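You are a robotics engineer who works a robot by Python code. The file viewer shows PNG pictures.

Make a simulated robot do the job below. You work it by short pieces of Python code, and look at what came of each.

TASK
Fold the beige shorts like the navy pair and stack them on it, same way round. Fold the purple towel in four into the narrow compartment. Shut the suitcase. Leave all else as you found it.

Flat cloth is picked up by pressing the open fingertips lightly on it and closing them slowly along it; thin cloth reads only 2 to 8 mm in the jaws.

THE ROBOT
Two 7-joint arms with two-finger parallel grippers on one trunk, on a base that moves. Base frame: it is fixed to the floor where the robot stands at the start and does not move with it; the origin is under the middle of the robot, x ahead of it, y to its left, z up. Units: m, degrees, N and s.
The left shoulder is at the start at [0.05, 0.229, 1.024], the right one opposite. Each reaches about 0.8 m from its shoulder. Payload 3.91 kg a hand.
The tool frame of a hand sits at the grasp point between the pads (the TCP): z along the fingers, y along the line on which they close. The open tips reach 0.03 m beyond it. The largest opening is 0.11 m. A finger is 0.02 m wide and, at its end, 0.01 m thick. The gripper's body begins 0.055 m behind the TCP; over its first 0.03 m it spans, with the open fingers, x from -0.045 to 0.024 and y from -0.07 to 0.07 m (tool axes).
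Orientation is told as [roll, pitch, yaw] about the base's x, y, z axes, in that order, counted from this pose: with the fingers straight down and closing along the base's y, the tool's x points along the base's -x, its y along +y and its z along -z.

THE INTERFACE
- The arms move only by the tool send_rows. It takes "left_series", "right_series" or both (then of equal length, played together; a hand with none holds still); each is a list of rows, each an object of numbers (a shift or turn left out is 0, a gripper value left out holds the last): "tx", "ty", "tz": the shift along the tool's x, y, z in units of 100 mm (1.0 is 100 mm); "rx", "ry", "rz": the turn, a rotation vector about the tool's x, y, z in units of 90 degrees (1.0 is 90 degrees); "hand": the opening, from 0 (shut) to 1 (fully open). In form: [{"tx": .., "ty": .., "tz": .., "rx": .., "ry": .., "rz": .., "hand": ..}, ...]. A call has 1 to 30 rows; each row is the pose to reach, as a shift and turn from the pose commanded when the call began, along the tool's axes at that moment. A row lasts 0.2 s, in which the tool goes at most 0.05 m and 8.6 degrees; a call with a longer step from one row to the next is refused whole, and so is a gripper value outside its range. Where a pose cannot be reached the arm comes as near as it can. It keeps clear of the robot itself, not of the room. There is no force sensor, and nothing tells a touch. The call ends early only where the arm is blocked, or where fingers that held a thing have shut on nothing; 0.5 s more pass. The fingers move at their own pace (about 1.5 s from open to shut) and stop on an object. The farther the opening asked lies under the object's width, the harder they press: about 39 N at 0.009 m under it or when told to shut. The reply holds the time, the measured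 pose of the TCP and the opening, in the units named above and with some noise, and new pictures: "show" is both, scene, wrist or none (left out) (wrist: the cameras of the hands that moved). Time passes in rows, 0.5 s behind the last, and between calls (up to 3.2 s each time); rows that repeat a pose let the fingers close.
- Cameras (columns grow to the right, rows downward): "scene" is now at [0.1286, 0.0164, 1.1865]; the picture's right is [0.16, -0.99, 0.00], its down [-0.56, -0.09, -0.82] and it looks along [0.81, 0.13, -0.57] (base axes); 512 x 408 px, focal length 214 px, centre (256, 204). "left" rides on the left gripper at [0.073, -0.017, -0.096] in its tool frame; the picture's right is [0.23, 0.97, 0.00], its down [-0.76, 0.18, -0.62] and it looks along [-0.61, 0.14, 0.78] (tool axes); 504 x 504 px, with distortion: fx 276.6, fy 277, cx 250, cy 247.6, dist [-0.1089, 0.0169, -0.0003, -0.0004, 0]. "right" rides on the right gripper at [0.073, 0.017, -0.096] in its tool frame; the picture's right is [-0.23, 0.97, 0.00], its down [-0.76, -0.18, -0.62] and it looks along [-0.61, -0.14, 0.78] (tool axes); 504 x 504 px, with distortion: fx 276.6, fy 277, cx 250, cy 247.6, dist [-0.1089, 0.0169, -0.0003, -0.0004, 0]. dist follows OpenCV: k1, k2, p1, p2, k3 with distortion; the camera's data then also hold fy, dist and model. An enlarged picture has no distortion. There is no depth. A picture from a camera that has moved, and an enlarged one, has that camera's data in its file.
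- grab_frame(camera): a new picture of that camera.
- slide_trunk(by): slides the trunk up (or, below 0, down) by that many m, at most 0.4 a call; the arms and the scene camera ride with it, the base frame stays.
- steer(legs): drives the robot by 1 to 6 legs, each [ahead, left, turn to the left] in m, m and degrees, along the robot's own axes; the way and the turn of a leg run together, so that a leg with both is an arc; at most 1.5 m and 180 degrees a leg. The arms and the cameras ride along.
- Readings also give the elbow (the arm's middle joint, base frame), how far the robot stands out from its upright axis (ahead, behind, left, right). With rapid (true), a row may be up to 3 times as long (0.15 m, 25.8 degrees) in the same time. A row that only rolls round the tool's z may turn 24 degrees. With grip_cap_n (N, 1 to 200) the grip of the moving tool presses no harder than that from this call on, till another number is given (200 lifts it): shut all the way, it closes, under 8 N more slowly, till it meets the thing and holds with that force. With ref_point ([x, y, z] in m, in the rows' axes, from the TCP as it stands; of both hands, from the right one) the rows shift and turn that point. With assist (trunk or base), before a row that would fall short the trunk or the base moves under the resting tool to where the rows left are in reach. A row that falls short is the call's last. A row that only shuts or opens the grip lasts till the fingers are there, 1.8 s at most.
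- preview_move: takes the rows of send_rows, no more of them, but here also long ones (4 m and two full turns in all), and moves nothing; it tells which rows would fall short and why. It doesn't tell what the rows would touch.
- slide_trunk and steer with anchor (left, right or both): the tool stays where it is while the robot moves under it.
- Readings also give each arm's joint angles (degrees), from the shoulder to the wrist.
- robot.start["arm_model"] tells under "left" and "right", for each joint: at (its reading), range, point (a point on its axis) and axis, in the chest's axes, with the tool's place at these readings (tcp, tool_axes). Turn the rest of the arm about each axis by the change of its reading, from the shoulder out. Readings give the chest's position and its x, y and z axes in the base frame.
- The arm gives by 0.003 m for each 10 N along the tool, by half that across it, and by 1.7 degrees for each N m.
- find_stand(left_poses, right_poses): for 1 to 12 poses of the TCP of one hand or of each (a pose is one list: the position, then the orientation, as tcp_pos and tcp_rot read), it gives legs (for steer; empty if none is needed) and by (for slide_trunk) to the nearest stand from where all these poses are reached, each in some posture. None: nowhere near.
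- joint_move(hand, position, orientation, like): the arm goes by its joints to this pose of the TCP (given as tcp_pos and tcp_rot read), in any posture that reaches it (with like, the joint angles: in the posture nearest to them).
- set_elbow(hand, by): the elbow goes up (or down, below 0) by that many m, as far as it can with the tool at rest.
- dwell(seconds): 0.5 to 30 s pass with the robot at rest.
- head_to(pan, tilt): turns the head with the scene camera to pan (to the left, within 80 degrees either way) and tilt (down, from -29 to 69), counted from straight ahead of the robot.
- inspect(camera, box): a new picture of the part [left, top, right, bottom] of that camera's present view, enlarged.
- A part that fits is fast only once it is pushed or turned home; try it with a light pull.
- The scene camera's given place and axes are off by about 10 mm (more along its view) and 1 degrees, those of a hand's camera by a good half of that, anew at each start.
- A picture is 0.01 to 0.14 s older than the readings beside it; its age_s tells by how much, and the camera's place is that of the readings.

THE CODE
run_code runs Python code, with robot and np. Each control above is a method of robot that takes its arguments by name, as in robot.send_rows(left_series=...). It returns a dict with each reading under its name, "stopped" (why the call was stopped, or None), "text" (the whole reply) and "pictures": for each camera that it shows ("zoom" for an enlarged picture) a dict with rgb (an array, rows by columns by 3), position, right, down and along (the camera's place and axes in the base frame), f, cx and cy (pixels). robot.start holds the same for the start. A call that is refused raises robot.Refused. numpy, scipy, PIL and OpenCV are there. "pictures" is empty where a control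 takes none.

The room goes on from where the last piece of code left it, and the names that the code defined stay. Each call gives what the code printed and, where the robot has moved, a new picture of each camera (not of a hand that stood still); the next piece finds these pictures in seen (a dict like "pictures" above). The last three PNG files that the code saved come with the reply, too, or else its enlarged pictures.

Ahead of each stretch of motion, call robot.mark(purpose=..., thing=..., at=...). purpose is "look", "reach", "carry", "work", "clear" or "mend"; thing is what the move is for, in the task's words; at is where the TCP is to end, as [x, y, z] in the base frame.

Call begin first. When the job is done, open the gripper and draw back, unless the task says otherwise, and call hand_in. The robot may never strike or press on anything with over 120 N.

Request:
begin()

```text
The code runs in /workdir/runs/start0.
time: 0.0
left_tcp_pos: [0.3615, 0.2056, 1.0195]
left_tcp_rot: [0.0, 0.3, -0.1]
left_opening: 0.11
left_joint angles: [131.5, 51.4, -103.2, 114.5, 121.5, -97.8, 62.1]
left_elbow: [0.2089, 0.4591, 1.1589]
right_tcp_pos: [0.4084, -0.0875, 0.9805]
right_tcp_rot: [0.2, 0.4, 0.0]
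right_opening: 0.11
right_joint angles: [112.7, 30.3, -90.7, 102.6, -68.0, 96.0, -106.6]
right_elbow: [0.3058, -0.3679, 1.1312]
trunk travel left (down, up): [-0.244, 0.259]
robot x, y, heading: [-0.0062, -0.0021, -0.0]
stands out: [0.45, 0.3, 0.52, 0.42]
chest position: [-0.0, 0.0, 1.024]
chest axes: [[1.0, 0.0, 0.0], [0.0, 1.0, 0.0], [0.0, 0.0, 1.0]]
head pan, tilt: [9.4, 34.6]
at 0 s; pictures: scene, right, left
```

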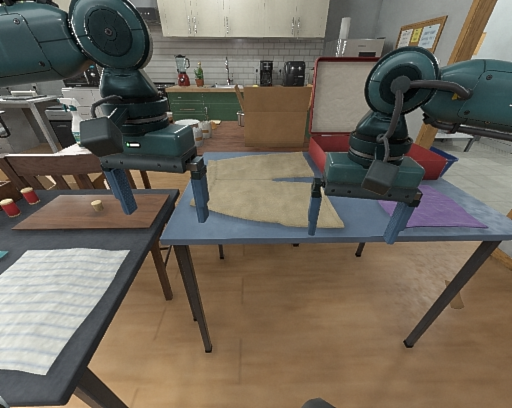

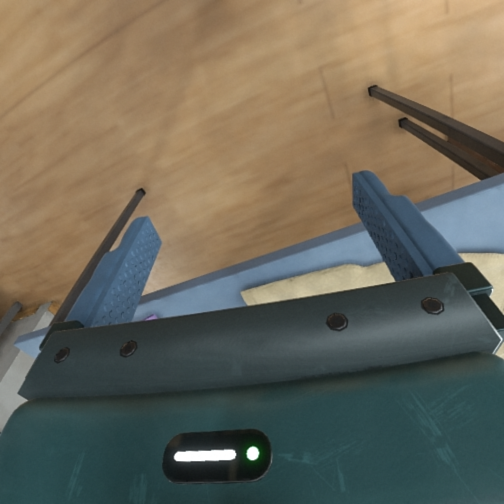

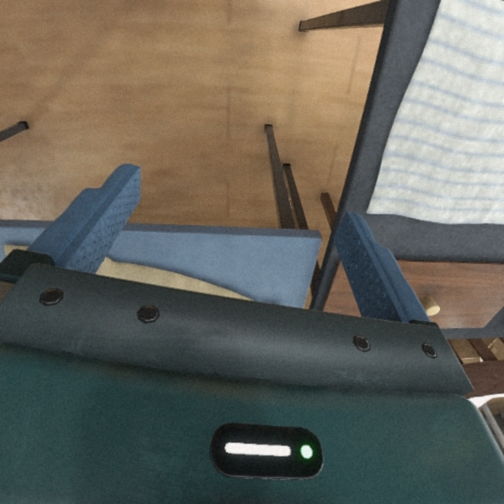

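```python
import json
print({k:v for k,v in robot.start.items() if k not in ('pictures','text')})
print(robot.start['pictures']['scene'].keys())
for k,v in robot.start['pictures']['scene'].items():
    if k!='rgb': print(k,v)
r=robot.inspect(camera='scene',box=[150,100,350,260])
r=robot.inspect(camera='scene',box=[290,40,512,260])
```

```text
{'stopped': None, 'time': 0.0, 'left_tcp_pos': [0.3615, 0.2056, 1.0195], 'left_tcp_rot': [0.0, 0.3, -0.1], 'left_opening': 0.11, 'left_joint angles': [131.5, 51.4, -103.2, 114.5, 121.5, -97.8, 62.1], 'left_elbow': [0.2089, 0.4591, 1.1589], 'right_tcp_pos': [0.4084, -0.0875, 0.9805], 'right_tcp_rot': [0.2, 0.4, 0.0], 'right_opening': 0.11, 'right_joint angles': [112.7, 30.3, -90.7, 102.6, -68.0, 96.0, -106.6], 'right_elbow': [0.3058, -0.3679, 1.1312], 'trunk travel left (down, up)': [-0.244, 0.259], 'robot x, y, heading': [-0.0062, -0.0021, -0.0], 'stands out': [0.45, 0.3, 0.52, 0.42], 'chest position': [-0.0, 0.0, 1.024], 'chest axes': [[1.0, 0.0, 0.0], [0.0, 1.0, 0.0], [0.0, 0.0, 1.0]], 'head pan, tilt': [9.4, 34.6], 'arm_model': {'left': {'at': [131.53, 51.43, -103.15, 114.46, 121.55, -97.76, 62.09], 'range': [[-66.0, 170.0], [-23.0, 147.0], [-147.0, 147.0], [2.0, 144.0], [-164.0, 164.0], [-115.0, 115.0], [-172.0, 172.0]], 'point': [[0.05, 0.1646, 0.0], [0.05, 0.229, 0.0], [0.0934, 0.3017, 0.0384], [0.2091, 0.4592, 0.1348], [0.268, 0.3843, 0.1579], [0.3624, 0.2056, 0.1851], [0.3622, 0.2055, 0.1301]], 'axis': [[0.0, -1.0, 0.0], [-0.663, 0.0, 0.7486], [-0.4667, -0.7819, -0.4133], [0.5124, 0.1418, -0.8469], [-0.463, 0.8763, -0.1334], [-0.8845, -0.4666, 0.0045], [0.0048, 0.0005, 1.0]], 'slides': [False, False, False, False, False, False, False], 'tcp': [0.3615, 0.2055, -0.0049], 'tool_axes': [[-1.0, 0.0016, 0.0048], [0.0016, 1.0, -0.0005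], [-0.0048, -0.0005, -1.0]]}, 'right': {'at': [112.72, 30.27, -90.72, 102.6, -68.03, 95.97, -106.55], 'range': [[-66.0, 170.0], [-23.0, 147.0], [-147.0, 147.0], [2.0, 144.0], [-164.0, 164.0], [-115.0, 115.0], [-172.0, 172.0]], 'point': [[0.05, -0.1646, 0.0], [0.05, -0.229, 0.0], [0.1241, -0.2759, 0.031], [0.3064, -0.368, 0.1071], [0.3513, -0.2826, 0.1245], [0.4094, -0.0882, 0.1462], [0.409, -0.088, 0.0912]], 'axis': [[0.0, -1.0, 0.0], [0.3862, 0.0, -0.9224], [0.7967, -0.5041, 0.3336], [-0.3804, 0.0108, 0.9248], [0.2847, 0.9528, 0.106], [-0.9583, 0.2855, 0.0071], [-0.0062, 0.0039, -1.0]], 'slides': [False, False, False, False, False, False, False], 'tcp': [0.4082, -0.0875, -0.0438], 'tool_axes': [[-1.0, 0.0007, 0.0062], [0.0007, 1.0, 0.0039], [-0.0062, 0.0039, -1.0]]}}}
dict_keys(['position', 'right', 'down', 'along', 'f', 'cx', 'cy', 'age_s', 'rgb'])
position [0.1286 0.0164 1.1865]
right [ 0.1633 -0.9866  0.    ]
down [-0.5601 -0.0927 -0.8232]
along [ 0.8121  0.1344 -0.5678]
f 214.3
cx 256.0
cy 204.0
age_s 0.095
at 0 s; pictures: 002_zoom.png, 003_zoom.png
```

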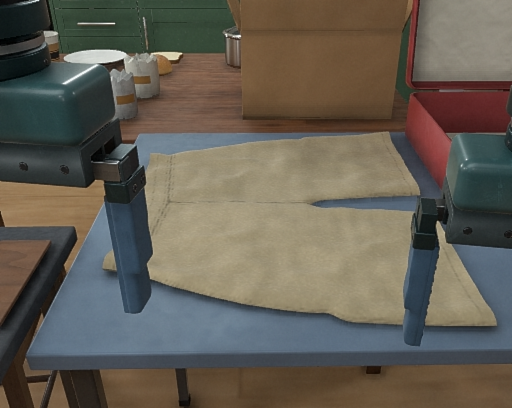

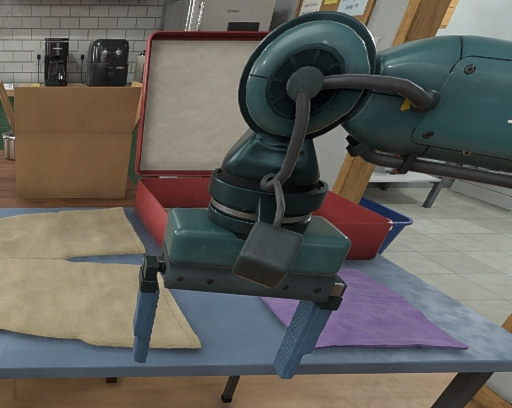

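```python
import numpy as np, cv2
from PIL import Image
from scipy.spatial.transform import Rotation as R
np.set_printoptions(precision=4,suppress=True)
def ray(p,u,v):
    if 'dist' in p and p.get('dist') is not None:
        K=np.array([[p['f'],0,p['cx']],[0,p.get('fy',p['f']),p['cy']],[0,0,1.]])
        x,y=cv2.undistortPoints(np.array([[[u,v]]],float),K,np.array(p['dist'],float))[0,0]
    else:
        x=(u-p['cx'])/p['f'];y=(v-p['cy'])/p.get('fy',p['f'])
    d=np.array(p['along'])+x*np.array(p['right'])+y*np.array(p['down'])
    return np.array(p['position'],float),d/np.linalg.norm(d)
def onz(p,u,v,z):
    o,d=ray(p,u,v);return o+d*(z-o[2])/d[2]
def proj(p,X):
    q=np.array(X,float)-np.array(p['position'])
    x=q@np.array(p['right'])/(q@np.array(p['along']));y=q@np.array(p['down'])/(q@np.array(p['along']))
    if p.get('dist') is not None:
        k1,k2,p1,p2,k3=p['dist'];r2=x*x+y*y;s=1+k1*r2+k2*r2*r2+k3*r2**3
        x,y=x*s+2*p1*x*y+p2*(r2+2*x*x),y*s+p1*(r2+2*y*y)+2*p2*x*y
    return np.array([p['cx']+p['f']*x,p['cy']+p.get('fy',p['f'])*y])
def tri(*obs):
    A=np.zeros((3,3));b=np.zeros(3);rs=[ray(*o) for o in obs]
    for o,d in rs:
        M=np.eye(3)-np.outer(d,d);A+=M;b+=M@o
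    X=np.linalg.solve(A,b)
    return X,[round(float(np.linalg.norm(np.cross(X-o,d))),4) for o,d in rs]
S0=robot.start['pictures']
print({k:v for k,v in S0['left'].items() if k!='rgb'})
s=S0['scene']
print('legs',onz(s,208,352,0),onz(s,409,346,0),onz(s,358,256,0))
print('corner',tri((s,160,239.5),(S0['left'],320,237)))
print('shorts corner',tri((s,344,227),(S0['right'],241,292)))
for z in (0.7,0.75,0.78):
    print(z,[onz(s,*uv,z) for uv in [(160,240),(511,235),(204,152),(344,227),(190,205),(208,160),(302,152),(488,227)]])
```

```text
{'position': array([0.2893, 0.189 , 1.1155]), 'right': array([-0.2257,  0.9742,  0.    ]), 'down': array([0.7643, 0.1771, 0.6202]), 'along': array([ 0.6042,  0.1399, -0.7844]), 'f': 276.6, 'cx': 250.0, 'cy': 247.6, 'fy': 277.0, 'dist': array([-0.1089,  0.0169, -0.0003, -0.0004,  0.    ]), 'model': 'radial', 'age_s': 0.099}
legs [0.5345 0.3206 0.    ] [ 0.7228 -0.6565  0.    ] [ 1.294  -0.5365  0.    ]
corner (array([0.5162, 0.3547, 0.7627]), [0.0014, 0.0014])
shorts corner (array([ 0.6713, -0.1667,  0.754 ]), [0.003, 0.003])
0.7 [array([0.5729, 0.4028, 0.7   ]), array([ 0.784 , -0.7294,  0.7   ]), array([1.3293, 0.5402, 0.7   ]), array([ 0.7359, -0.1917,  0.7   ]), array([0.7747, 0.389 , 0.7   ]), array([1.215 , 0.4732, 0.7   ]), array([ 1.428 , -0.0561,  0.7   ]), array([ 0.8172, -0.6833,  0.7   ])]
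0.75 [array([0.5272, 0.3631, 0.75  ]), array([ 0.7167, -0.6528,  0.75  ]), array([1.2059, 0.4864, 0.75  ]), array([ 0.6735, -0.1703,  0.75  ]), array([0.7083, 0.3507, 0.75  ]), array([1.1034, 0.4262, 0.75  ]), array([ 1.2945, -0.0487,  0.75  ]), array([ 0.7465, -0.6113,  0.75  ])]
0.78 [array([0.4998, 0.3393, 0.78  ]), array([ 0.6763, -0.6068,  0.78  ]), array([1.1319, 0.4541, 0.78  ]), array([ 0.636 , -0.1575,  0.78  ]), array([0.6685, 0.3277, 0.78  ]), array([1.0364, 0.3981, 0.78  ]), array([ 1.2144, -0.0442,  0.78  ]), array([ 0.704 , -0.5682,  0.78  ])]
at 0 s; pictures: none, as the robot has not moved
```

```python
robot.mark(purpose='look',thing='suitcase',at=[0.41,-0.09,0.98])
r=robot.slide_trunk(by=0.25,anchor='both');print(r['text'])
r=robot.head_to(pan=-8,tilt=36);print(r['text'])
S1=r['pictures']['scene']
```

```text
time: 4.4
left_tcp_pos: [0.3615, 0.2056, 1.0191]
left_tcp_rot: [0.0, 0.3, 0.0]
left_opening: 0.11
left_joint angles: [105.1, 52.0, -121.1, 124.4, 87.3, -69.1, 70.3]
left_elbow: [0.25, 0.4631, 1.317]
right_tcp_pos: [0.4081, -0.0875, 0.9799]
right_tcp_rot: [0.0, 0.4, -0.1]
right_opening: 0.11
right_joint angles: [89.0, 28.9, -108.1, 105.8, -95.7, 72.5, -102.1]
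right_elbow: [0.3299, -0.3621, 1.263]
trunk travel left (down, up): [-0.494, 0.009]
robot x, y, heading: [-0.0062, -0.0021, -0.0]
stands out: [0.45, 0.3, 0.53, 0.42]
chest position: [0.0, 0.0001, 1.274]
chest axes: [[1.0, 0.0, 0.0], [0.0, 1.0, 0.0], [0.0, 0.0, 1.0]]
head pan, tilt: [9.4, 34.6]
time: 5.6
left_tcp_pos: [0.3615, 0.2056, 1.0195]
left_tcp_rot: [0.0, 0.3, 0.0]
left_opening: 0.11
left_joint angles: [105.2, 52.0, -121.1, 124.4, 87.3, -69.1, 70.3]
left_elbow: [0.25, 0.4631, 1.317]
right_tcp_pos: [0.4082, -0.0876, 0.9803]
right_tcp_rot: [0.0, 0.4, -0.1]
right_opening: 0.11
right_joint angles: [89.0, 29.0, -108.0, 105.8, -95.7, 72.5, -102.1]
right_elbow: [0.3299, -0.3621, 1.263]
trunk travel left (down, up): [-0.494, 0.009]
robot x, y, heading: [-0.0062, -0.0021, -0.0]
stands out: [0.45, 0.3, 0.53, 0.42]
chest position: [0.0, 0.0001, 1.274]
chest axes: [[1.0, 0.0, 0.0], [0.0, 1.0, 0.0], [0.0, 0.0, 1.0]]
head pan, tilt: [-7.9, 36.0]
at 6 s; pictures: scene
```

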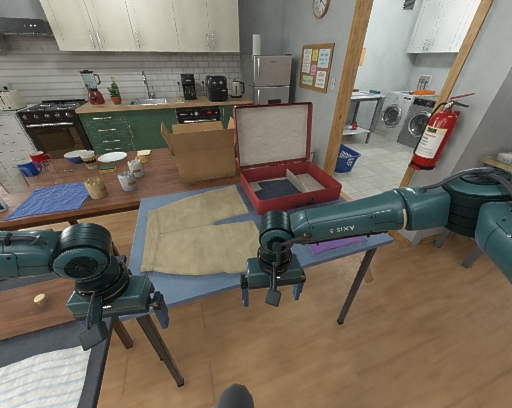

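```python
Z1=robot.inspect(camera='scene',box=[225,95,355,225])['pictures']['zoom']
Z2=robot.inspect(camera='scene',box=[240,155,330,215])['pictures']['zoom']
Z3=robot.inspect(camera='scene',box=[120,170,290,310])['pictures']['zoom']
print({k:v for k,v in Z2.items() if k!='rgb'},Z2['rgb'].shape)
```

```text
{'position': array([ 0.1281, -0.0138,  1.4337]), 'right': array([-0.138 , -0.9904,  0.    ]), 'down': array([-0.5819,  0.0811, -0.8092]), 'along': array([ 0.8015, -0.1117, -0.5875]), 'f': 1219.1, 'cx': 91.0, 'cy': 312.1, 'age_s': 0.105} (408, 512, 3)
at 6 s; pictures: 007_zoom.png, 008_zoom.png, 009_zoom.png
```

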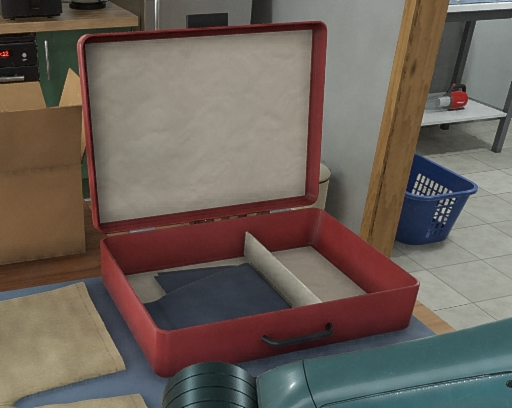

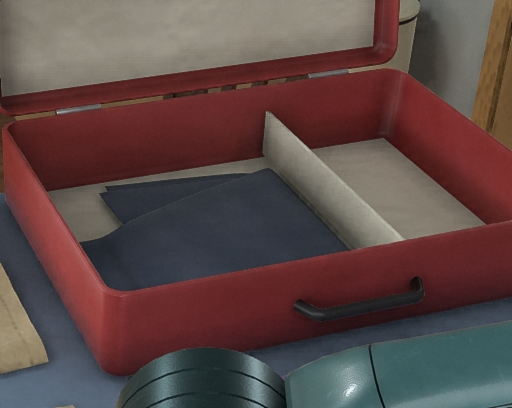

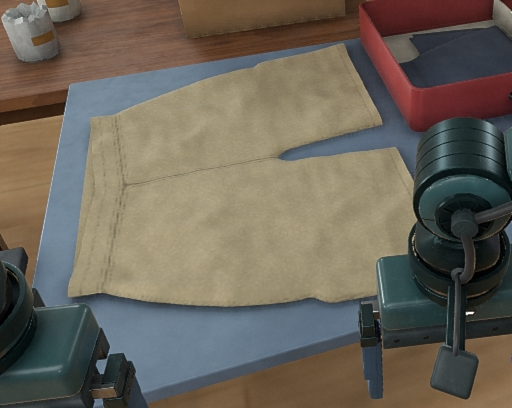

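```python
print('basepart',tri((s,318,399),(S1,235,384)))
print('corner FL',tri((s,160,239.5),(S1,105,318)))
print('short waist near',tri((S1,143.0,272),(s,190.5,205)))
def projs(p,X):
    q=X-np.array(p['position'])
    z=q@np.array(p['along']);z=np.where(z<1e-3,np.nan,z)
    x=q@np.array(p['right'])/z;y=q@np.array(p['down'])/z
    if p.get('dist') is not None:
        k1,k2,p1,p2,k3=p['dist'];r2=x*x+y*y;s_=1+k1*r2+k2*r2*r2+k3*r2**3
        s_=np.where(r2>2.5,np.nan,s_)
        x,y=x*s_+2*p1*x*y+p2*(r2+2*x*x),y*s_+p1*(r2+2*y*y)+2*p2*x*y
    return np.nan_to_num(p['cx']+p['f']*x,nan=-99),np.nan_to_num(p['cy']+p.get('fy',p['f'])*y,nan=-99)
TH=np.radians(10.6)
def setframe(th):
    global TH,EA,EB
    TH=th;EA=np.array([np.cos(th),np.sin(th),0]);EB=np.array([-np.sin(th),np.cos(th),0])
setframe(TH)
def T(a,b,z): return a*EA+b*EB+np.array([0,0,z])
def ab(X): X=np.array(X);return np.array([X@EA,X@EB,X[2]])
def top(ps,z,a0,a1,b0,b1,name,res=0.0012,grid=0.1,pts=None):
    if isinstance(ps,dict): ps=[ps]
    A=np.arange(a1,a0,-res);B=np.arange(b1,b0,-res)
    X=A[:,None,None]*EA+B[None,:,None]*EB+np.array([0,0,z])
    out=np.zeros((len(A),len(B),3),np.uint8)
    for p in ps:
        u,v=projs(p,X);im=cv2.remap(np.ascontiguousarray(p['rgb']),u.astype('f4'),v.astype('f4'),cv2.INTER_CUBIC)
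        m=(u>=0)&(v>=0)&(u<p['rgb'].shape[1]-1)&(v<p['rgb'].shape[0]-1)
        out[m]=im[m]
    o=out.copy()
    if grid:
        for a in np.arange(np.ceil(a0/grid)*grid,a1,grid):
            y=int(round((a1-a)/res));cv2.line(o,(0,y),(len(B),y),(255,255,0),1)
        for b in np.arange(np.ceil(b0/grid)*grid,b1,grid):
            x=int(round((b1-b)/res));cv2.line(o,(x,0),(x,len(A)),(255,255,0),1)
        o=cv2.addWeighted(o,0.3,out,0.7,0)
        for a in np.arange(np.ceil(a0/grid)*grid,a1,grid):
            y=int(round((a1-a)/res));cv2.putText(o,'%.2f'%a,(2,y-2),0,0.38,(255,255,0),1)
        for b in np.arange(np.ceil(b0/grid)*grid,b1,grid):
            x=int(round((b1-b)/res));cv2.putText(o,'%.2f'%b,(x+2,10),0,0.38,(255,255,0),1)
    for q in (pts or []):
        cv2.circle(o,(int(round((b1-q[1])/res)),int(round((a1-q[0])/res))),3,(255,0,255),1)
    Image.fromarray(o).save(name);return out
_=top([S1,Z1,Z3],0.76,0.2,1.4,-0.9,0.6,'top.png',res=0.0016)
```

```text
basepart (array([ 0.1849, -0.0008,  1.092 ]), [0.0302, 0.0302])
corner FL (array([0.5379, 0.397 , 0.7359]), [0.0203, 0.0203])
short waist near (array([0.652 , 0.3171, 0.7925]), [0.0005, 0.0005])
at 6 s; pictures: top.png
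```

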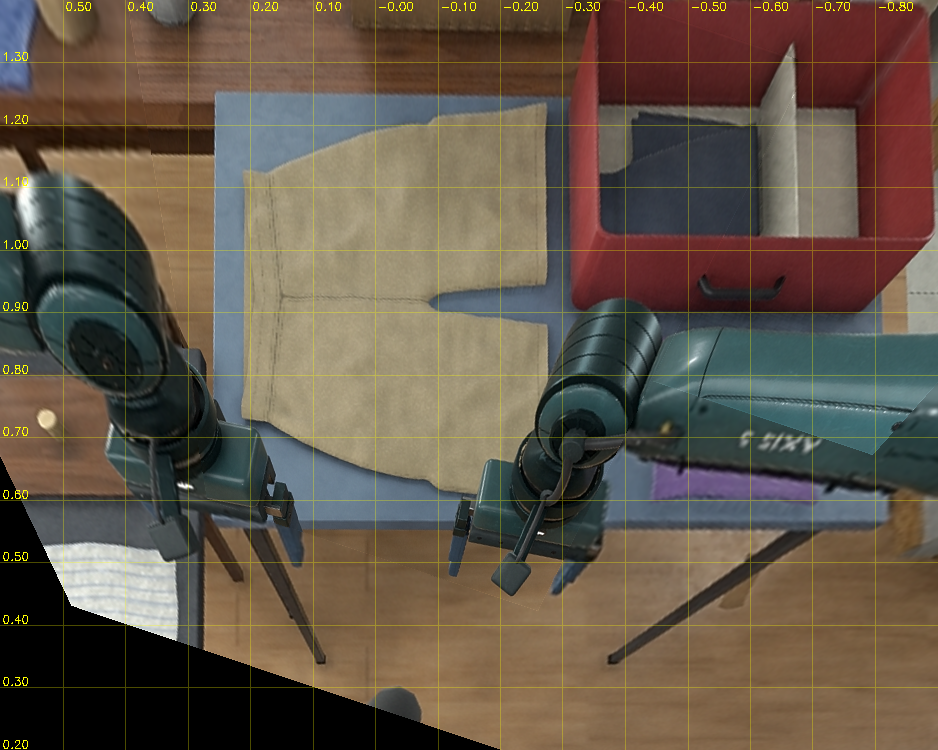

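```python
robot.mark(purpose='look',thing='table',at=[0.41,-0.09,0.98])
r=robot.head_to(pan=5,tilt=69)
S2=r['pictures']['scene'];print({k:v for k,v in S2.items() if k!='rgb'})
Image.fromarray(S2['rgb']).resize((1024,816),Image.BICUBIC).save('a.png')
```

```text
{'position': array([0.0906, 0.0053, 1.3864]), 'right': array([ 0.087 , -0.9962,  0.    ]), 'down': array([-0.9278, -0.081 , -0.3641]), 'along': array([ 0.3627,  0.0317, -0.9314]), 'f': 214.3, 'cx': 256.0, 'cy': 204.0, 'age_s': 0.118}
at 7 s; pictures: scene, a.png
```

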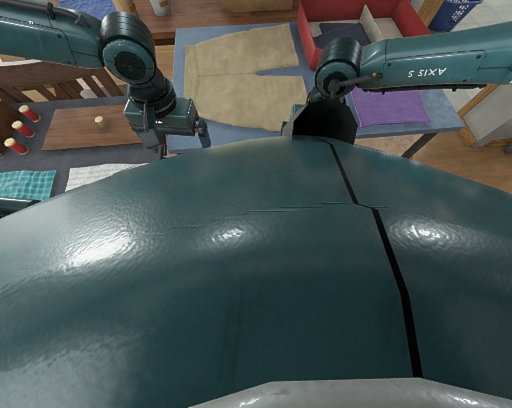

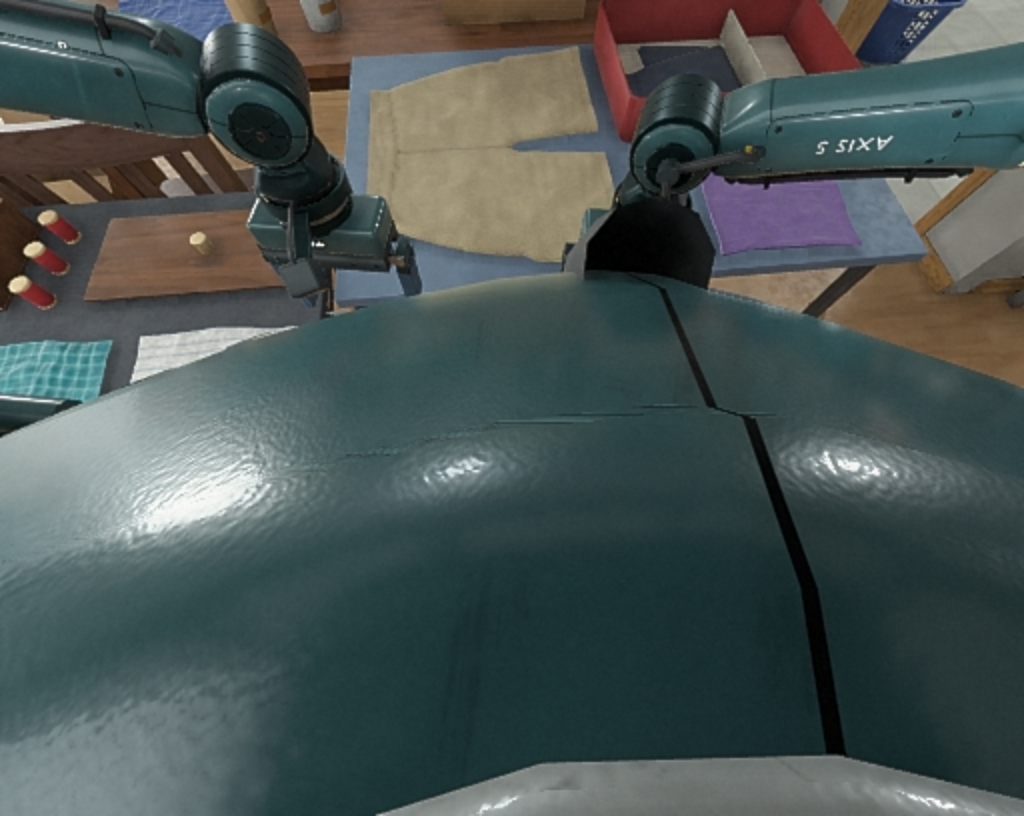

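```python
Z4=robot.inspect(camera='scene',box=[330,60,470,150])['pictures']['zoom']
for c in ('left','right'):
    for u in (0,126,252,378,503):
        print(c,u,ab(onz(S0[c],u,0,0.0)),onz(S0[c],u,0,0.2))
print('dark leg',ab(onz(S0['left'],300,27,0)),'blue leg',ab(onz(S0['left'],268,125,0)),ab(onz(S0['right'],370,89,0)),ab(onz(S0['right'],141,189,0)))
_=top([S2,Z4],0.76,0.1,1.4,-0.95,0.6,'top.png',res=0.0016)
```

```text
left 0 [ 0.19   -0.7037  0.    ] [ 0.3114 -0.5051  0.2   ]
left 126 [ 0.204  -0.2715  0.    ] [ 0.2574 -0.1544  0.2   ]
left 252 [0.1997 0.1341 0.    ] [0.1927 0.1722 0.2   ]
left 378 [0.1678 0.5395 0.    ] [0.1058 0.4945 0.2   ]
left 503 [0.1165 0.9679 0.    ] [-0.0003  0.8323  0.2   ]
right 0 [-0.1516 -0.7961  0.    ] [ 0.0602 -0.673   0.2   ]
right 126 [ 0.0442 -0.4285  0.    ] [ 0.162  -0.3494  0.2   ]
right 252 [ 0.2133 -0.0755  0.    ] [ 0.2444 -0.0415  0.2   ]
right 378 [0.3588 0.2898 0.    ] [0.3061 0.2726 0.2   ]
right 503 [0.4974 0.6841 0.    ] [0.358 0.609 0.2  ]
dark leg [0.266  0.2959 0.    ] blue leg [0.5937 0.214  0.    ] [0.6106 0.2097 0.    ] [ 0.6087 -0.7717  0.    ]
at 7 s; pictures: top.png
```

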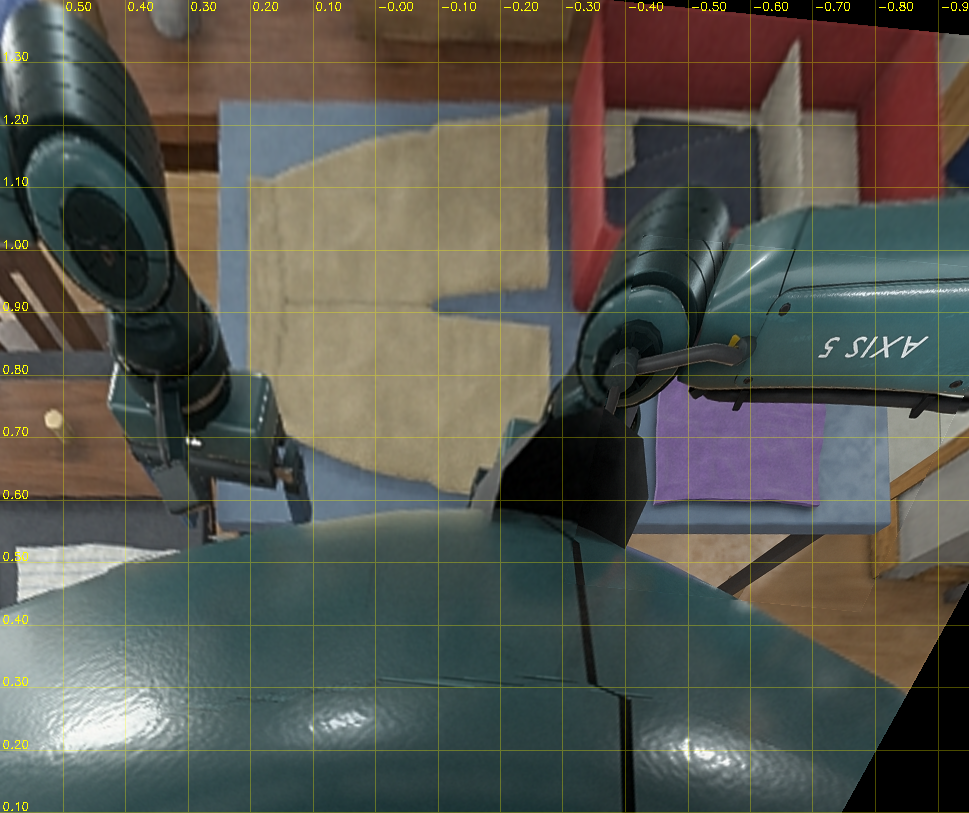

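```python
AM=robot.start['arm_model']
R0=np.diag([-1.,1.,-1.])
def rpy2R(rpy): return R.from_euler('xyz',rpy,degrees=True).as_matrix()@R0
def R2rpy(M): return R.from_matrix(M@R0.T).as_euler('xyz',degrees=True)
def fk(h,q):
    m=AM[h];Rm=np.eye(3);t=np.zeros(3);pts=[];axs=[]
    for i in range(7):
        p=np.array(m['point'][i]);ax=np.array(m['axis'][i]);ax=ax/np.linalg.norm(ax)
        pts.append(Rm@p+t);axs.append(Rm@ax)
        Ri=R.from_rotvec(ax*np.radians(q[i]-m['at'][i])).as_matrix()
        t=t+Rm@(p-Ri@p);Rm=Rm@Ri
    return Rm@np.array(m['tcp'])+t,Rm@np.array(m['tool_axes']).T,np.array(pts),np.array(axs)
ST=r
for h in('left','right'):
    p,M,pts,_=fk(h,ST[h+'_joint angles']);print(p+ST['chest position'],ST[h+'_tcp_pos'],R2rpy(M),pts[3]+ST['chest position'])
    q=np.array(ST[h+'_joint angles']);q[3]=2;p,M,pts,_=fk(h,q);print('max reach',np.linalg.norm(pts[5]-pts[1]))
    for e in (10,20,30):
        q[3]=e;p,M,pts,_=fk(h,q);print(e,np.linalg.norm(pts[5]-pts[1]))
print([m for m in dir(robot) if not m.startswith('_')])
# what the arms reach from here (nothing moves)
for a_,z_ in((1.22,0.79),(1.1,0.79)):
    for til in (0,30,45):
        M=R.from_rotvec(EB*-np.radians(til)).as_matrix()@rpy2R([0,0,10.6])
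        print(a_,til,robot.find_stand(right_poses=[list(T(a_,-0.25,z_))+list(R2rpy(M))])['text'])
```

```text
[0.3617 0.2059 1.0197] [0.3615, 0.2056, 1.0196] [0.0038 0.2708 0.0074] [0.2499 0.4628 1.3176]
max reach 0.6104707238897027
10 0.6110355033977581
20 0.6075573973360265
30 0.5994566913490712
[ 0.4084 -0.0877  0.9807] [0.4082, -0.0876, 0.9804] [-0.0301  0.3773 -0.1385] [ 0.3303 -0.3626  1.2629]
max reach 0.6106995772502856
10 0.6112585267965751
20 0.6077715990503564
30 0.5996604297907795
['Refused', 'start']
1.22 0 legs: None
by: None
1.22 30 legs: [[0.45, -0.15, 0.0], [0.0, 0.0, 90.0]]
by: -0.4
1.22 45 legs: [[0.375, 0.0, 0.0], [0.0, 0.0, 60.0]]
by: -0.4
1.1 0 legs: [[0.45, -0.15, 0.0], [0.0, 0.0, 90.0]]
by: -0.4
1.1 30 legs: [[0.375, -0.075, 0.0], [0.0, 0.0, 60.0]]
by: -0.2
1.1 45 legs: [[0.45, -0.075, 0.0], [0.0, 0.0, 15.0]]
by: -0.3
at 7 s; pictures: scene
```

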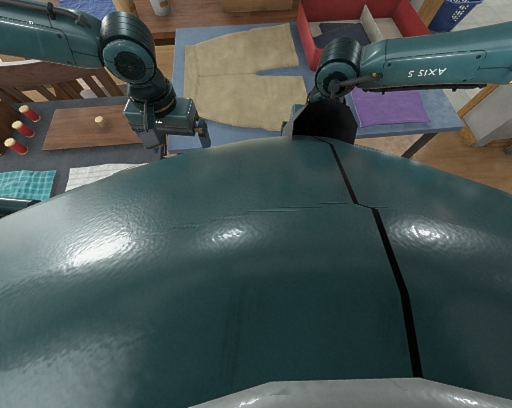

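```python
from scipy.spatial.transform import Slerp
from scipy.interpolate import PchipInterpolator
CMD={};HAND={'left':1.0,'right':1.0}
def sync(r,hs=('left','right')):
    for h in hs: CMD[h]=(np.array(r[h+'_tcp_pos'],float),rpy2R(r[h+'_tcp_rot']))
sync(ST)
def ori(yaw=0,fwd=0,side=0):
    """table frame: yaw about z, then fingers tilted to +a by fwd, to +b by side"""
    return R.from_rotvec(EA*np.radians(side)).as_matrix()@R.from_rotvec(-EB*np.radians(fwd)).as_matrix()@rpy2R([0,0,np.degrees(TH)+yaw])
def mkrows(h,seq):
    p0,M0=CMD[h];out=[]
    for p,M,g in seq:
        t=M0.T@(p-p0)/0.1;rv=R.from_matrix(M0.T@M).as_rotvec()/(np.pi/2)
        out.append(dict(tx=float(t[0]),ty=float(t[1]),tz=float(t[2]),rx=float(rv[0]),ry=float(rv[1]),rz=float(rv[2]),hand=float(np.clip(g,0,1))))
    return out
def brief(r):
    s_='t=%.1f stopped=%s'%(r['time'],r['stopped'])
    for h in('left','right'):
        s_+='\n %s ab=%s rot=%s open=%.4f q=%s elb=%s'%(h,ab(r[h+'_tcp_pos']),r[h+'_tcp_rot'],r[h+'_opening'],r[h+'_joint angles'],ab(r[h+'_elbow']))
    x,y,hd=r['robot x, y, heading'];s_+='\n base ab=%s head=%.1f chest z=%.3f out=%s'%(ab([x,y,0])[:2],hd-np.degrees(TH),r['chest position'][2],r['stands out'])
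    print(s_)
def play(left=None,right=None,show='none',preview=False,quiet=False,**kw):
    global ST
    seqs={h:s_ for h,s_ in(('left',left),('right',right)) if s_ is not None}
    n=len(next(iter(seqs.values())));r=None
    if preview:
        k=np.unique(np.linspace(0,n-1,min(n,30)).round().astype(int))
        r=robot.preview_move(**{h+'_series':mkrows(h,[s_[i] for i in k]) for h,s_ in seqs.items()});print(r['text']);return r
    nc=int(np.ceil(n/30));edges=np.linspace(0,n,nc+1).round().astype(int)
    for i,j in zip(edges[:-1],edges[1:]):
        args={h+'_series':mkrows(h,s_[i:j]) for h,s_ in seqs.items()}
        if j==n and show!='none': args['show']=show
        r=robot.send_rows(**args,**kw);ST=r
        for h,s_ in seqs.items(): CMD[h]=(s_[j-1][0].copy(),s_[j-1][1].copy());HAND[h]=s_[j-1][2]
        if r['stopped']:
            print(r['text']);sync(r,seqs.keys());return r
    if not quiet: brief(r)
    for h in seqs:
        e=np.array(r[h+'_tcp_pos'])-CMD[h][0]
        if np.linalg.norm(e)>0.003: print('  off',h,ab(e))
    return r
def curve(h,wps,N=400):
    """wps: (pos, M or None, hand or None); smooth path through them, knots equally spaced"""
    P=[CMD[h][0]];Ms=[CMD[h][1]];G=[HAND[h]]
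    for w in wps:
        P.append(np.array(w[0],float));Ms.append(Ms[-1] if len(w)<2 or w[1] is None else w[1]);G.append(G[-1] if len(w)<3 or w[2] is None else w[2])
    return np.array(P),Ms,np.array(G)
def plan(left=None,right=None,step=0.04,dang=8.0,ease=True):
    cs={h:curve(h,w) for h,w in(('left',left),('right',right)) if w is not None}
    K=len(next(iter(cs.values()))[0]);seg=np.zeros(K-1)
    for P,Ms,G in cs.values():
        for i in range(K-1):
            seg[i]=max(seg[i],np.linalg.norm(P[i+1]-P[i])/step,np.degrees(R.from_matrix(Ms[i].T@Ms[i+1]).magnitude())/dang,0.2)
    kn=np.r_[0,np.cumsum(seg)];u=np.linspace(0,kn[-1],1500);F={};cost=np.zeros(len(u)-1)
    for h,(P,Ms,G) in cs.items():
        fp=PchipInterpolator(kn,P) if K>2 else (lambda x,P=P:P[0]+np.outer(np.atleast_1d(x)/kn[-1],P[1]-P[0]))
        fr=Slerp(kn,R.from_matrix(np.array(Ms)));F[h]=(fp,fr,G)
        pp=fp(u);rr=fr(np.clip(u,0,kn[-1]))
        cost=np.maximum(cost,np.maximum(np.linalg.norm(np.diff(pp,axis=0),axis=1)/step,np.degrees((rr[:-1].inv()*rr[1:]).magnitude())/dang))
    c=np.r_[0,np.cumsum(cost+1e-9)];n=max(1,int(np.ceil(c[-1]+(1.0 if ease and c[-1]>2 else 0))))
    w=np.ones(n)
    if ease and n>=3: w[0]=w[-1]=0.5
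    uu=np.clip(np.interp(np.cumsum(w)/w.sum()*c[-1],c,u),0,kn[-1])
    return {h:[(np.array(p),M,float(g)) for p,M,g in zip(fp(uu),fr(uu).as_matrix(),np.interp(uu,kn,G))] for h,(fp,fr,G) in F.items()}
def go(left=None,right=None,step=0.04,dang=8.0,**kw):
    return play(**plan(left,right,step,dang),**kw)
p,M=CMD['left']
robot.mark(purpose='look',thing='table',at=list(p))
seq=[(p,M@R.from_rotvec([0,0,np.radians(23*i)]).as_matrix(),1.0) for i in range(1,6)]
r=play(left=seq,show='wrist')
L1=r['pictures']['left']
```

```text
t=8.5 stopped=None
 left ab=[0.3935 0.1357 1.0195] rot=[-0.3, -0.2, -115.3] open=0.1100 q=[105.9, 51.7, -122.0, 124.3, 87.6, -68.6, -45.1] elb=[0.3316 0.4078 1.32  ]
 right ab=[ 0.385  -0.161   0.9804] rot=[0.0, 0.4, -0.1] open=0.1100 q=[89.0, 29.0, -108.0, 105.8, -95.7, 72.5, -102.1] elb=[ 0.2577 -0.4166  1.263 ]
 base ab=[-0.0065 -0.0009] head=-10.6 chest z=1.274 out=[0.45, 0.3, 0.53, 0.42]
at 8 s; pictures: scene, left
```

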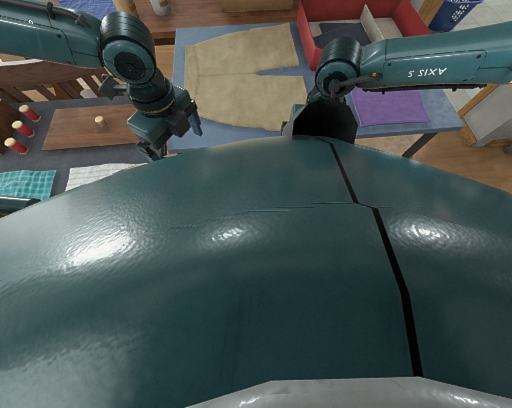

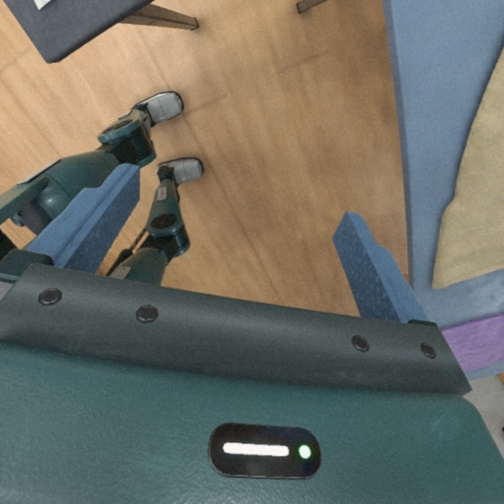

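```python
ZL=robot.inspect(camera='left',box=[0,60,240,300])['pictures']['zoom']
print(L1['position'])
print('toes',onz(L1,183,103,0.02),onz(L1,203,168,0.02),'dark leg',ab(onz(L1,197,24,0)),'blue leg',ab(onz(L1,299,9,0)))
def ony(p,u,v,y):
    o,d=ray(p,u,v);return o+d*(y-o[1])/d[1]
for nm,uv,y in(('lknee',(152,150),0.1),('rknee',(187,240),-0.1),('lthigh',(100,160),0.1),('lhip',(30,210),0.1),('rthigh',(165,275),-0.1)):
    print(nm,ony(L1,*uv,y))
print('dark corner',ab(onz(L1,50,62,0.76)),ab(onz(L1,150,2,0.76)))
print('blue edge',ab(onz(L1,393,0,0.76)),ab(onz(L1,414,270,0.76)), 'hem corner',ab(onz(L1,434,288,0.76)))
im=L1['rgb'].copy()
for z in np.arange(0,1.01,0.1):
  for x,c in((0,(255,0,0)),(0.1,(255,255,0)),(0.2,(0,255,255))):
    for y in(0.1,-0.1):
        cv2.circle(im,tuple(int(k) for k in proj(L1,[x,y,z])),2,c,-1)
Image.fromarray(im).resize((1008,1008),Image.BICUBIC).save('a.png')
Image.fromarray(ZL['rgb']).save('b.png')
```

```text
[0.3784 0.2789 1.1149]
toes [0.0917 0.1384 0.02  ] [ 0.0869 -0.1215  0.02  ] dark leg [0.2771 0.318  0.    ] blue leg [0.5995 0.2279 0.    ]
lknee [0.0771 0.1    0.414 ]
rknee [ 0.1298 -0.1     0.5563]
lthigh [-0.0991  0.1     0.3747]
lhip [-0.1563  0.1     0.6255]
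rthigh [ 0.1005 -0.1     0.6773]
dark corner [0.2051 0.2839 0.76  ] [0.342  0.2786 0.76  ]
blue edge [0.5734 0.1863 0.76  ] [ 0.5686 -0.2207  0.76  ] hem corner [ 0.607  -0.2902  0.76  ]
at 8 s; pictures: a.png, b.png
```

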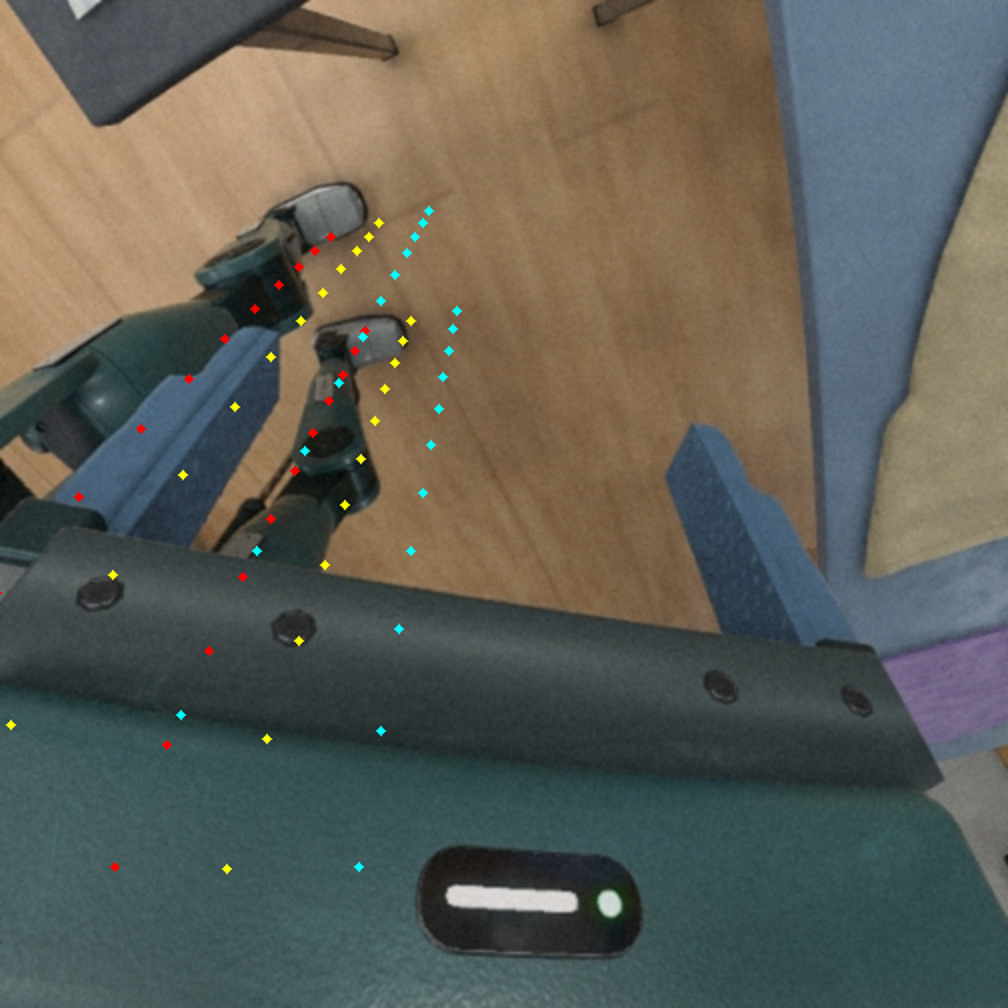

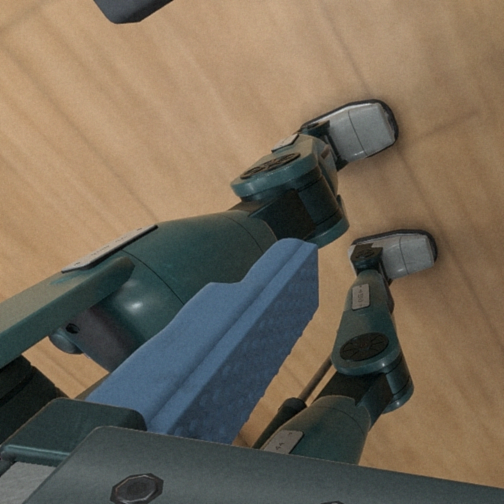

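```python
def leg_to(a,b,hd):
    x,y,h0=ST['robot x, y, heading'];d=T(a,b,0)[:2]-np.array([x,y]);h0r=np.radians(h0)
    d=np.array([[np.cos(h0r),np.sin(h0r)],[-np.sin(h0r),np.cos(h0r)]])@d
    dth=np.degrees(TH)+hd-h0;t=np.radians(dth)
    V=np.eye(2) if abs(t)<1e-4 else np.array([[np.sin(t)/t,-(1-np.cos(t))/t],[(1-np.cos(t))/t,np.sin(t)/t]])
    v=np.linalg.solve(V,d);return [float(v[0]),float(v[1]),float(dth)]
def drive(a,b,hd,**kw):
    global ST
    t0=ST['time'];l=leg_to(a,b,hd);r=robot.steer(legs=[l],**kw);ST=r;print('leg',np.round(l,3),'took',round(r['time']-t0,1));brief(r)
    sync(r);return r
def trunk(by,**kw):
    global ST
    r=robot.slide_trunk(by=by,**kw);ST=r;brief(r);sync(r);return r
def head(p,t):
    global ST
    r=robot.head_to(pan=p,tilt=t);ST=r;return r['pictures']['scene']
robot.mark(purpose='reach',thing='beige shorts',at=list(T(0.63,-0.23,0.79)))
r=drive(0.17,-0.10,0)
S3=head(-12,42)
print({k:v for k,v in S3.items() if k!='rgb'})
u,v=proj(S3,T(1.08,-0.5,0.78));print(u,v)
Z5=robot.inspect(camera='scene',box=[int(u-55),int(v-44),int(u+55),int(v+44)])['pictures']['zoom']
```

```text
leg [ 0.185 -0.082 10.6  ] took 1.9
t=10.4 stopped=None
 left ab=[0.5441 0.1044 1.0192] rot=[-0.3, -0.2, -104.8] open=0.1100 q=[105.9, 51.7, -122.0, 124.4, 87.6, -68.6, -44.8] elb=[0.4339 0.3613 1.32  ]
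 right ab=[ 0.5893 -0.1887  0.9802] rot=[0.0, 0.5, 10.3] open=0.1100 q=[89.0, 28.9, -108.0, 105.8, -95.7, 72.5, -102.1] elb=[ 0.5105 -0.4627  1.2629]
 base ab=[ 0.1785 -0.1008] head=-0.0 chest z=1.274 out=[0.45, 0.3, 0.53, 0.42]
{'position': array([ 0.3207, -0.062 ,  1.4236]), 'right': array([-0.0278, -0.9996,  0.    ]), 'down': array([-0.6685,  0.0186, -0.7435]), 'along': array([ 0.7432, -0.0207, -0.6688]), 'f': 214.3, 'cx': 256.0, 'cy': 204.0, 'age_s': 0.111}
298.19264277283753 187.22218146446653
at 12 s; pictures: scene, right, left, 025_zoom.png
```

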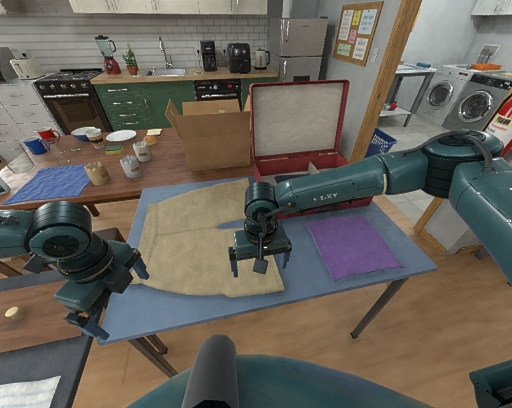

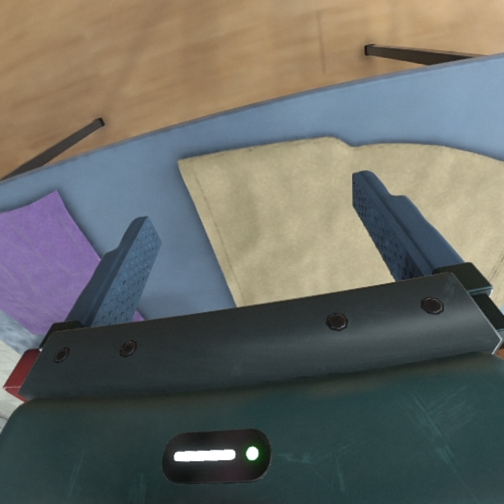

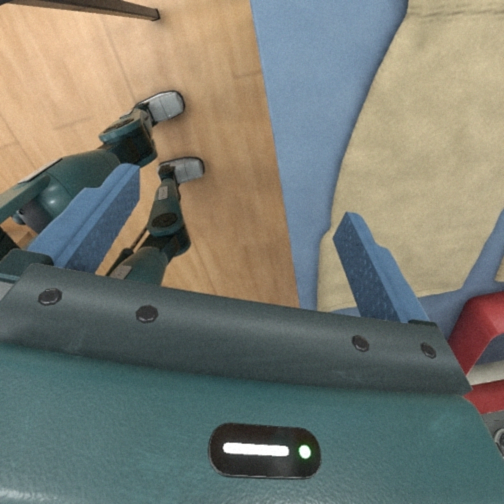

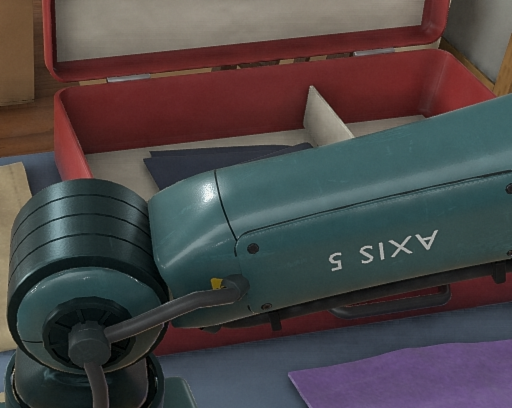

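```python
R2=seen['right'];L2=seen['left']
ZR2=robot.inspect(camera='right',box=[150,100,400,350])['pictures']['zoom']
Z6=robot.inspect(camera='scene',box=[290,195,420,295])['pictures']['zoom']
print('hem corner',[ (ab(X),e) for X,e in [tri((S0['right'],241,292),(R2,178,161)),tri((L1,434,288),(R2,178,161)),tri((L1,434,288),(L2,318,310))]])
print('step',[ (ab(X),e) for X,e in [tri((S0['right'],367,266),(R2,352,147))]])
print('table corner',[ (ab(X),e) for X,e in [tri((S0['left'],320,237),(S3,98,340),(s,160,239.5))]])
_=top([S3,Z6],0.76,0.45,1.35,-0.9,0.35,'top.png',res=0.0013)
```

```text
hem corner [(array([ 0.6074, -0.2748,  0.7795]), [0.0011, 0.0011]), (array([ 0.6072, -0.2807,  0.7671]), [0.0037, 0.0037]), (array([ 0.5978, -0.265 ,  0.7775]), [0.0005, 0.0005])]
step [(array([ 0.6383, -0.0819,  0.7739]), [0.0023, 0.0023])]
table corner [(array([0.5734, 0.2551, 0.7631]), [0.0016, 0.0029, 0.0023])]
at 12 s; pictures: top.png
```

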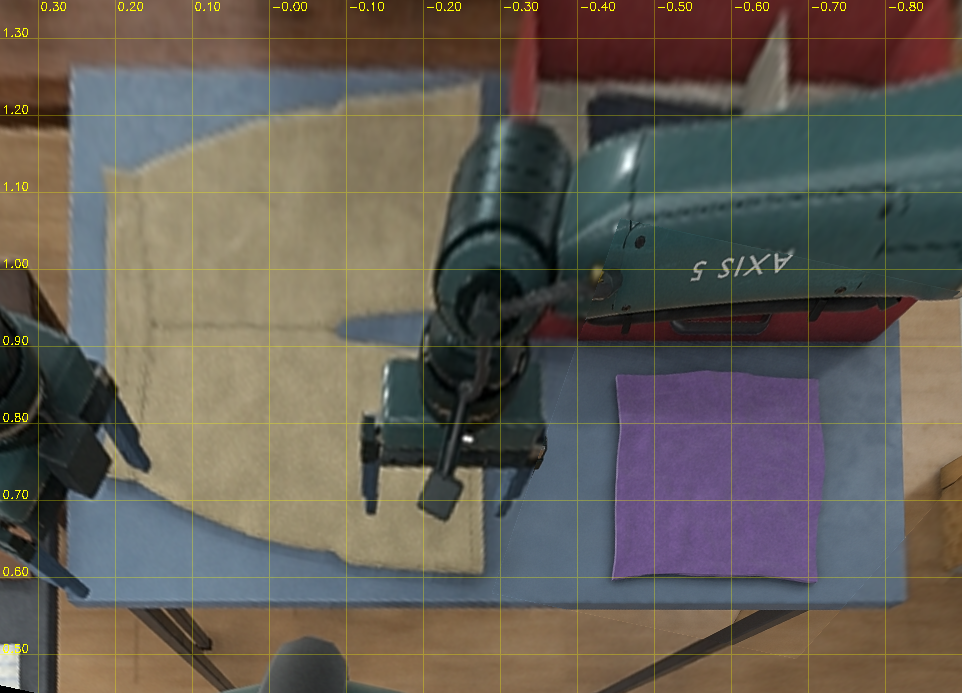

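```python
def tip(a,b,z,M): return T(a,b,z)-0.03*M[:,2]
MR=ori(0,25)
pR=tip(0.625,-0.232,0.84,MR)
robot.mark(purpose='reach',thing='beige shorts',at=list(pR))
r=go(right=[(pR,MR,0.62)],left=[(CMD['left'][0],None,0.62)],show='both')
S4=r['pictures']['scene'];R3=r['pictures']['right']
u,v=proj(S4,T(1.08,-0.5,0.78))
Z5=robot.inspect(camera='scene',box=[int(u-50),int(v-40),int(u+50),int(v+40)])['pictures']['zoom']
```

```text
t=13.2 stopped=None
 left ab=[0.544  0.1044 1.0194] rot=[-0.3, -0.2, -104.8] open=0.0686 q=[105.9, 51.7, -122.0, 124.4, 87.6, -68.6, -44.8] elb=[0.4339 0.3613 1.32  ]
 right ab=[ 0.6127 -0.2326  0.8674] rot=[0.3, -25.1, 10.4] open=0.0683 q=[75.8, 33.1, -119.5, 107.4, -144.8, 60.3, -80.7] elb=[ 0.4894 -0.4843  1.1979]
 base ab=[ 0.1789 -0.101 ] head=-0.0 chest z=1.274 out=[0.46, 0.3, 0.53, 0.45]
at 13 s; pictures: scene, right, left, 030_zoom.png
```

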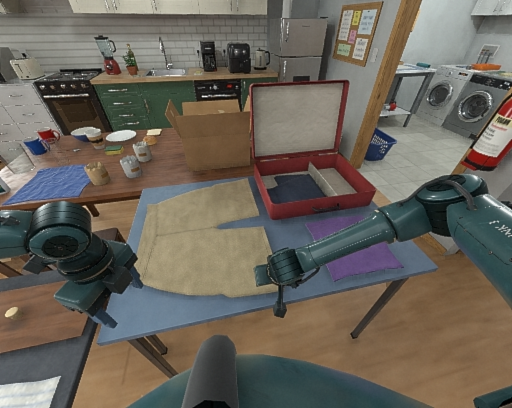

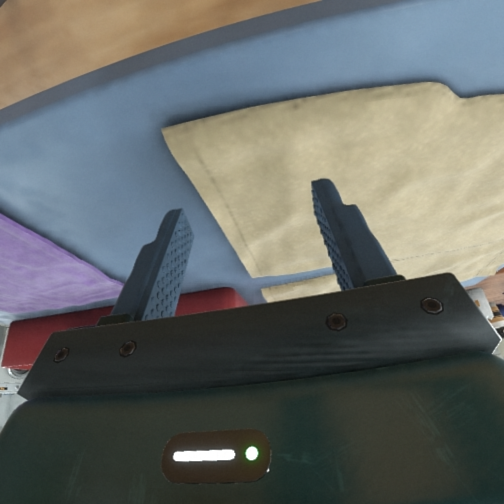

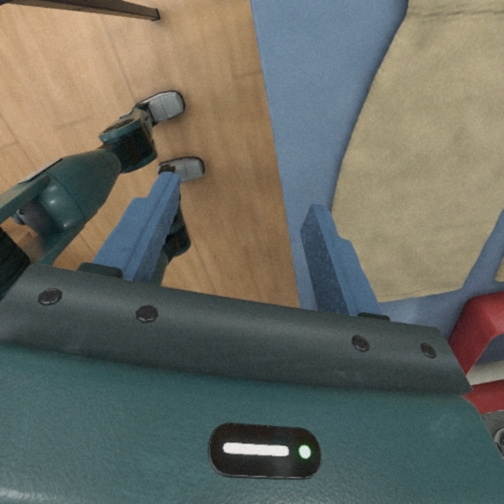

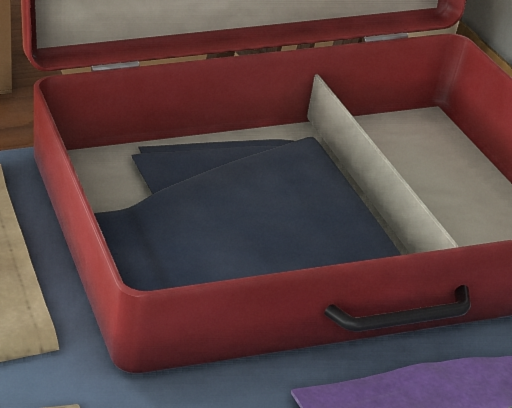

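```python
Z7=robot.inspect(camera='scene',box=[262,160,334,217])['pictures']['zoom']
Z8=robot.inspect(camera='scene',box=[130,170,290,300])['pictures']['zoom']
Z9=robot.inspect(camera='scene',box=[235,70,395,230])['pictures']['zoom']
print('hem corner',[ (ab(X),e) for X,e in [tri((R3,162,128),(R2,178,161)),tri((R3,162,128),(S0['right'],241,292))]])
print('step',[ (ab(X),e) for X,e in [tri((R3,462,97),(R2,352,147))]])
g=np.mean([robot.inspect(camera='scene',box=[262,160,334,217])['pictures']['zoom']['rgb'].astype(float) for i in range(4)],0)
e=np.clip((g-25)*3.0,0,255).astype(np.uint8)
Image.fromarray(e).resize((1024,816),Image.BICUBIC).save('a.png')
Z7e=dict(Z7);Z7e['rgb']=np.clip((g-15)*2.2,0,255).astype(np.uint8)
_=top([S4,Z7e],0.782,0.85,1.3,-0.8,-0.25,'b.png',res=0.0007,grid=0.05)
_=top([S4,Z9,Z8],0.772,0.5,1.35,-0.9,0.35,'top.png',res=0.0012)
```

```text
hem corner [(array([ 0.6063, -0.2756,  0.7822]), [0.0007, 0.0007]), (array([ 0.6104, -0.2769,  0.7765]), [0.0018, 0.0018])]
step [(array([ 0.6366, -0.0851,  0.7767]), [0.0002, 0.0002])]
at 13 s; pictures: a.png, b.png, top.png
```

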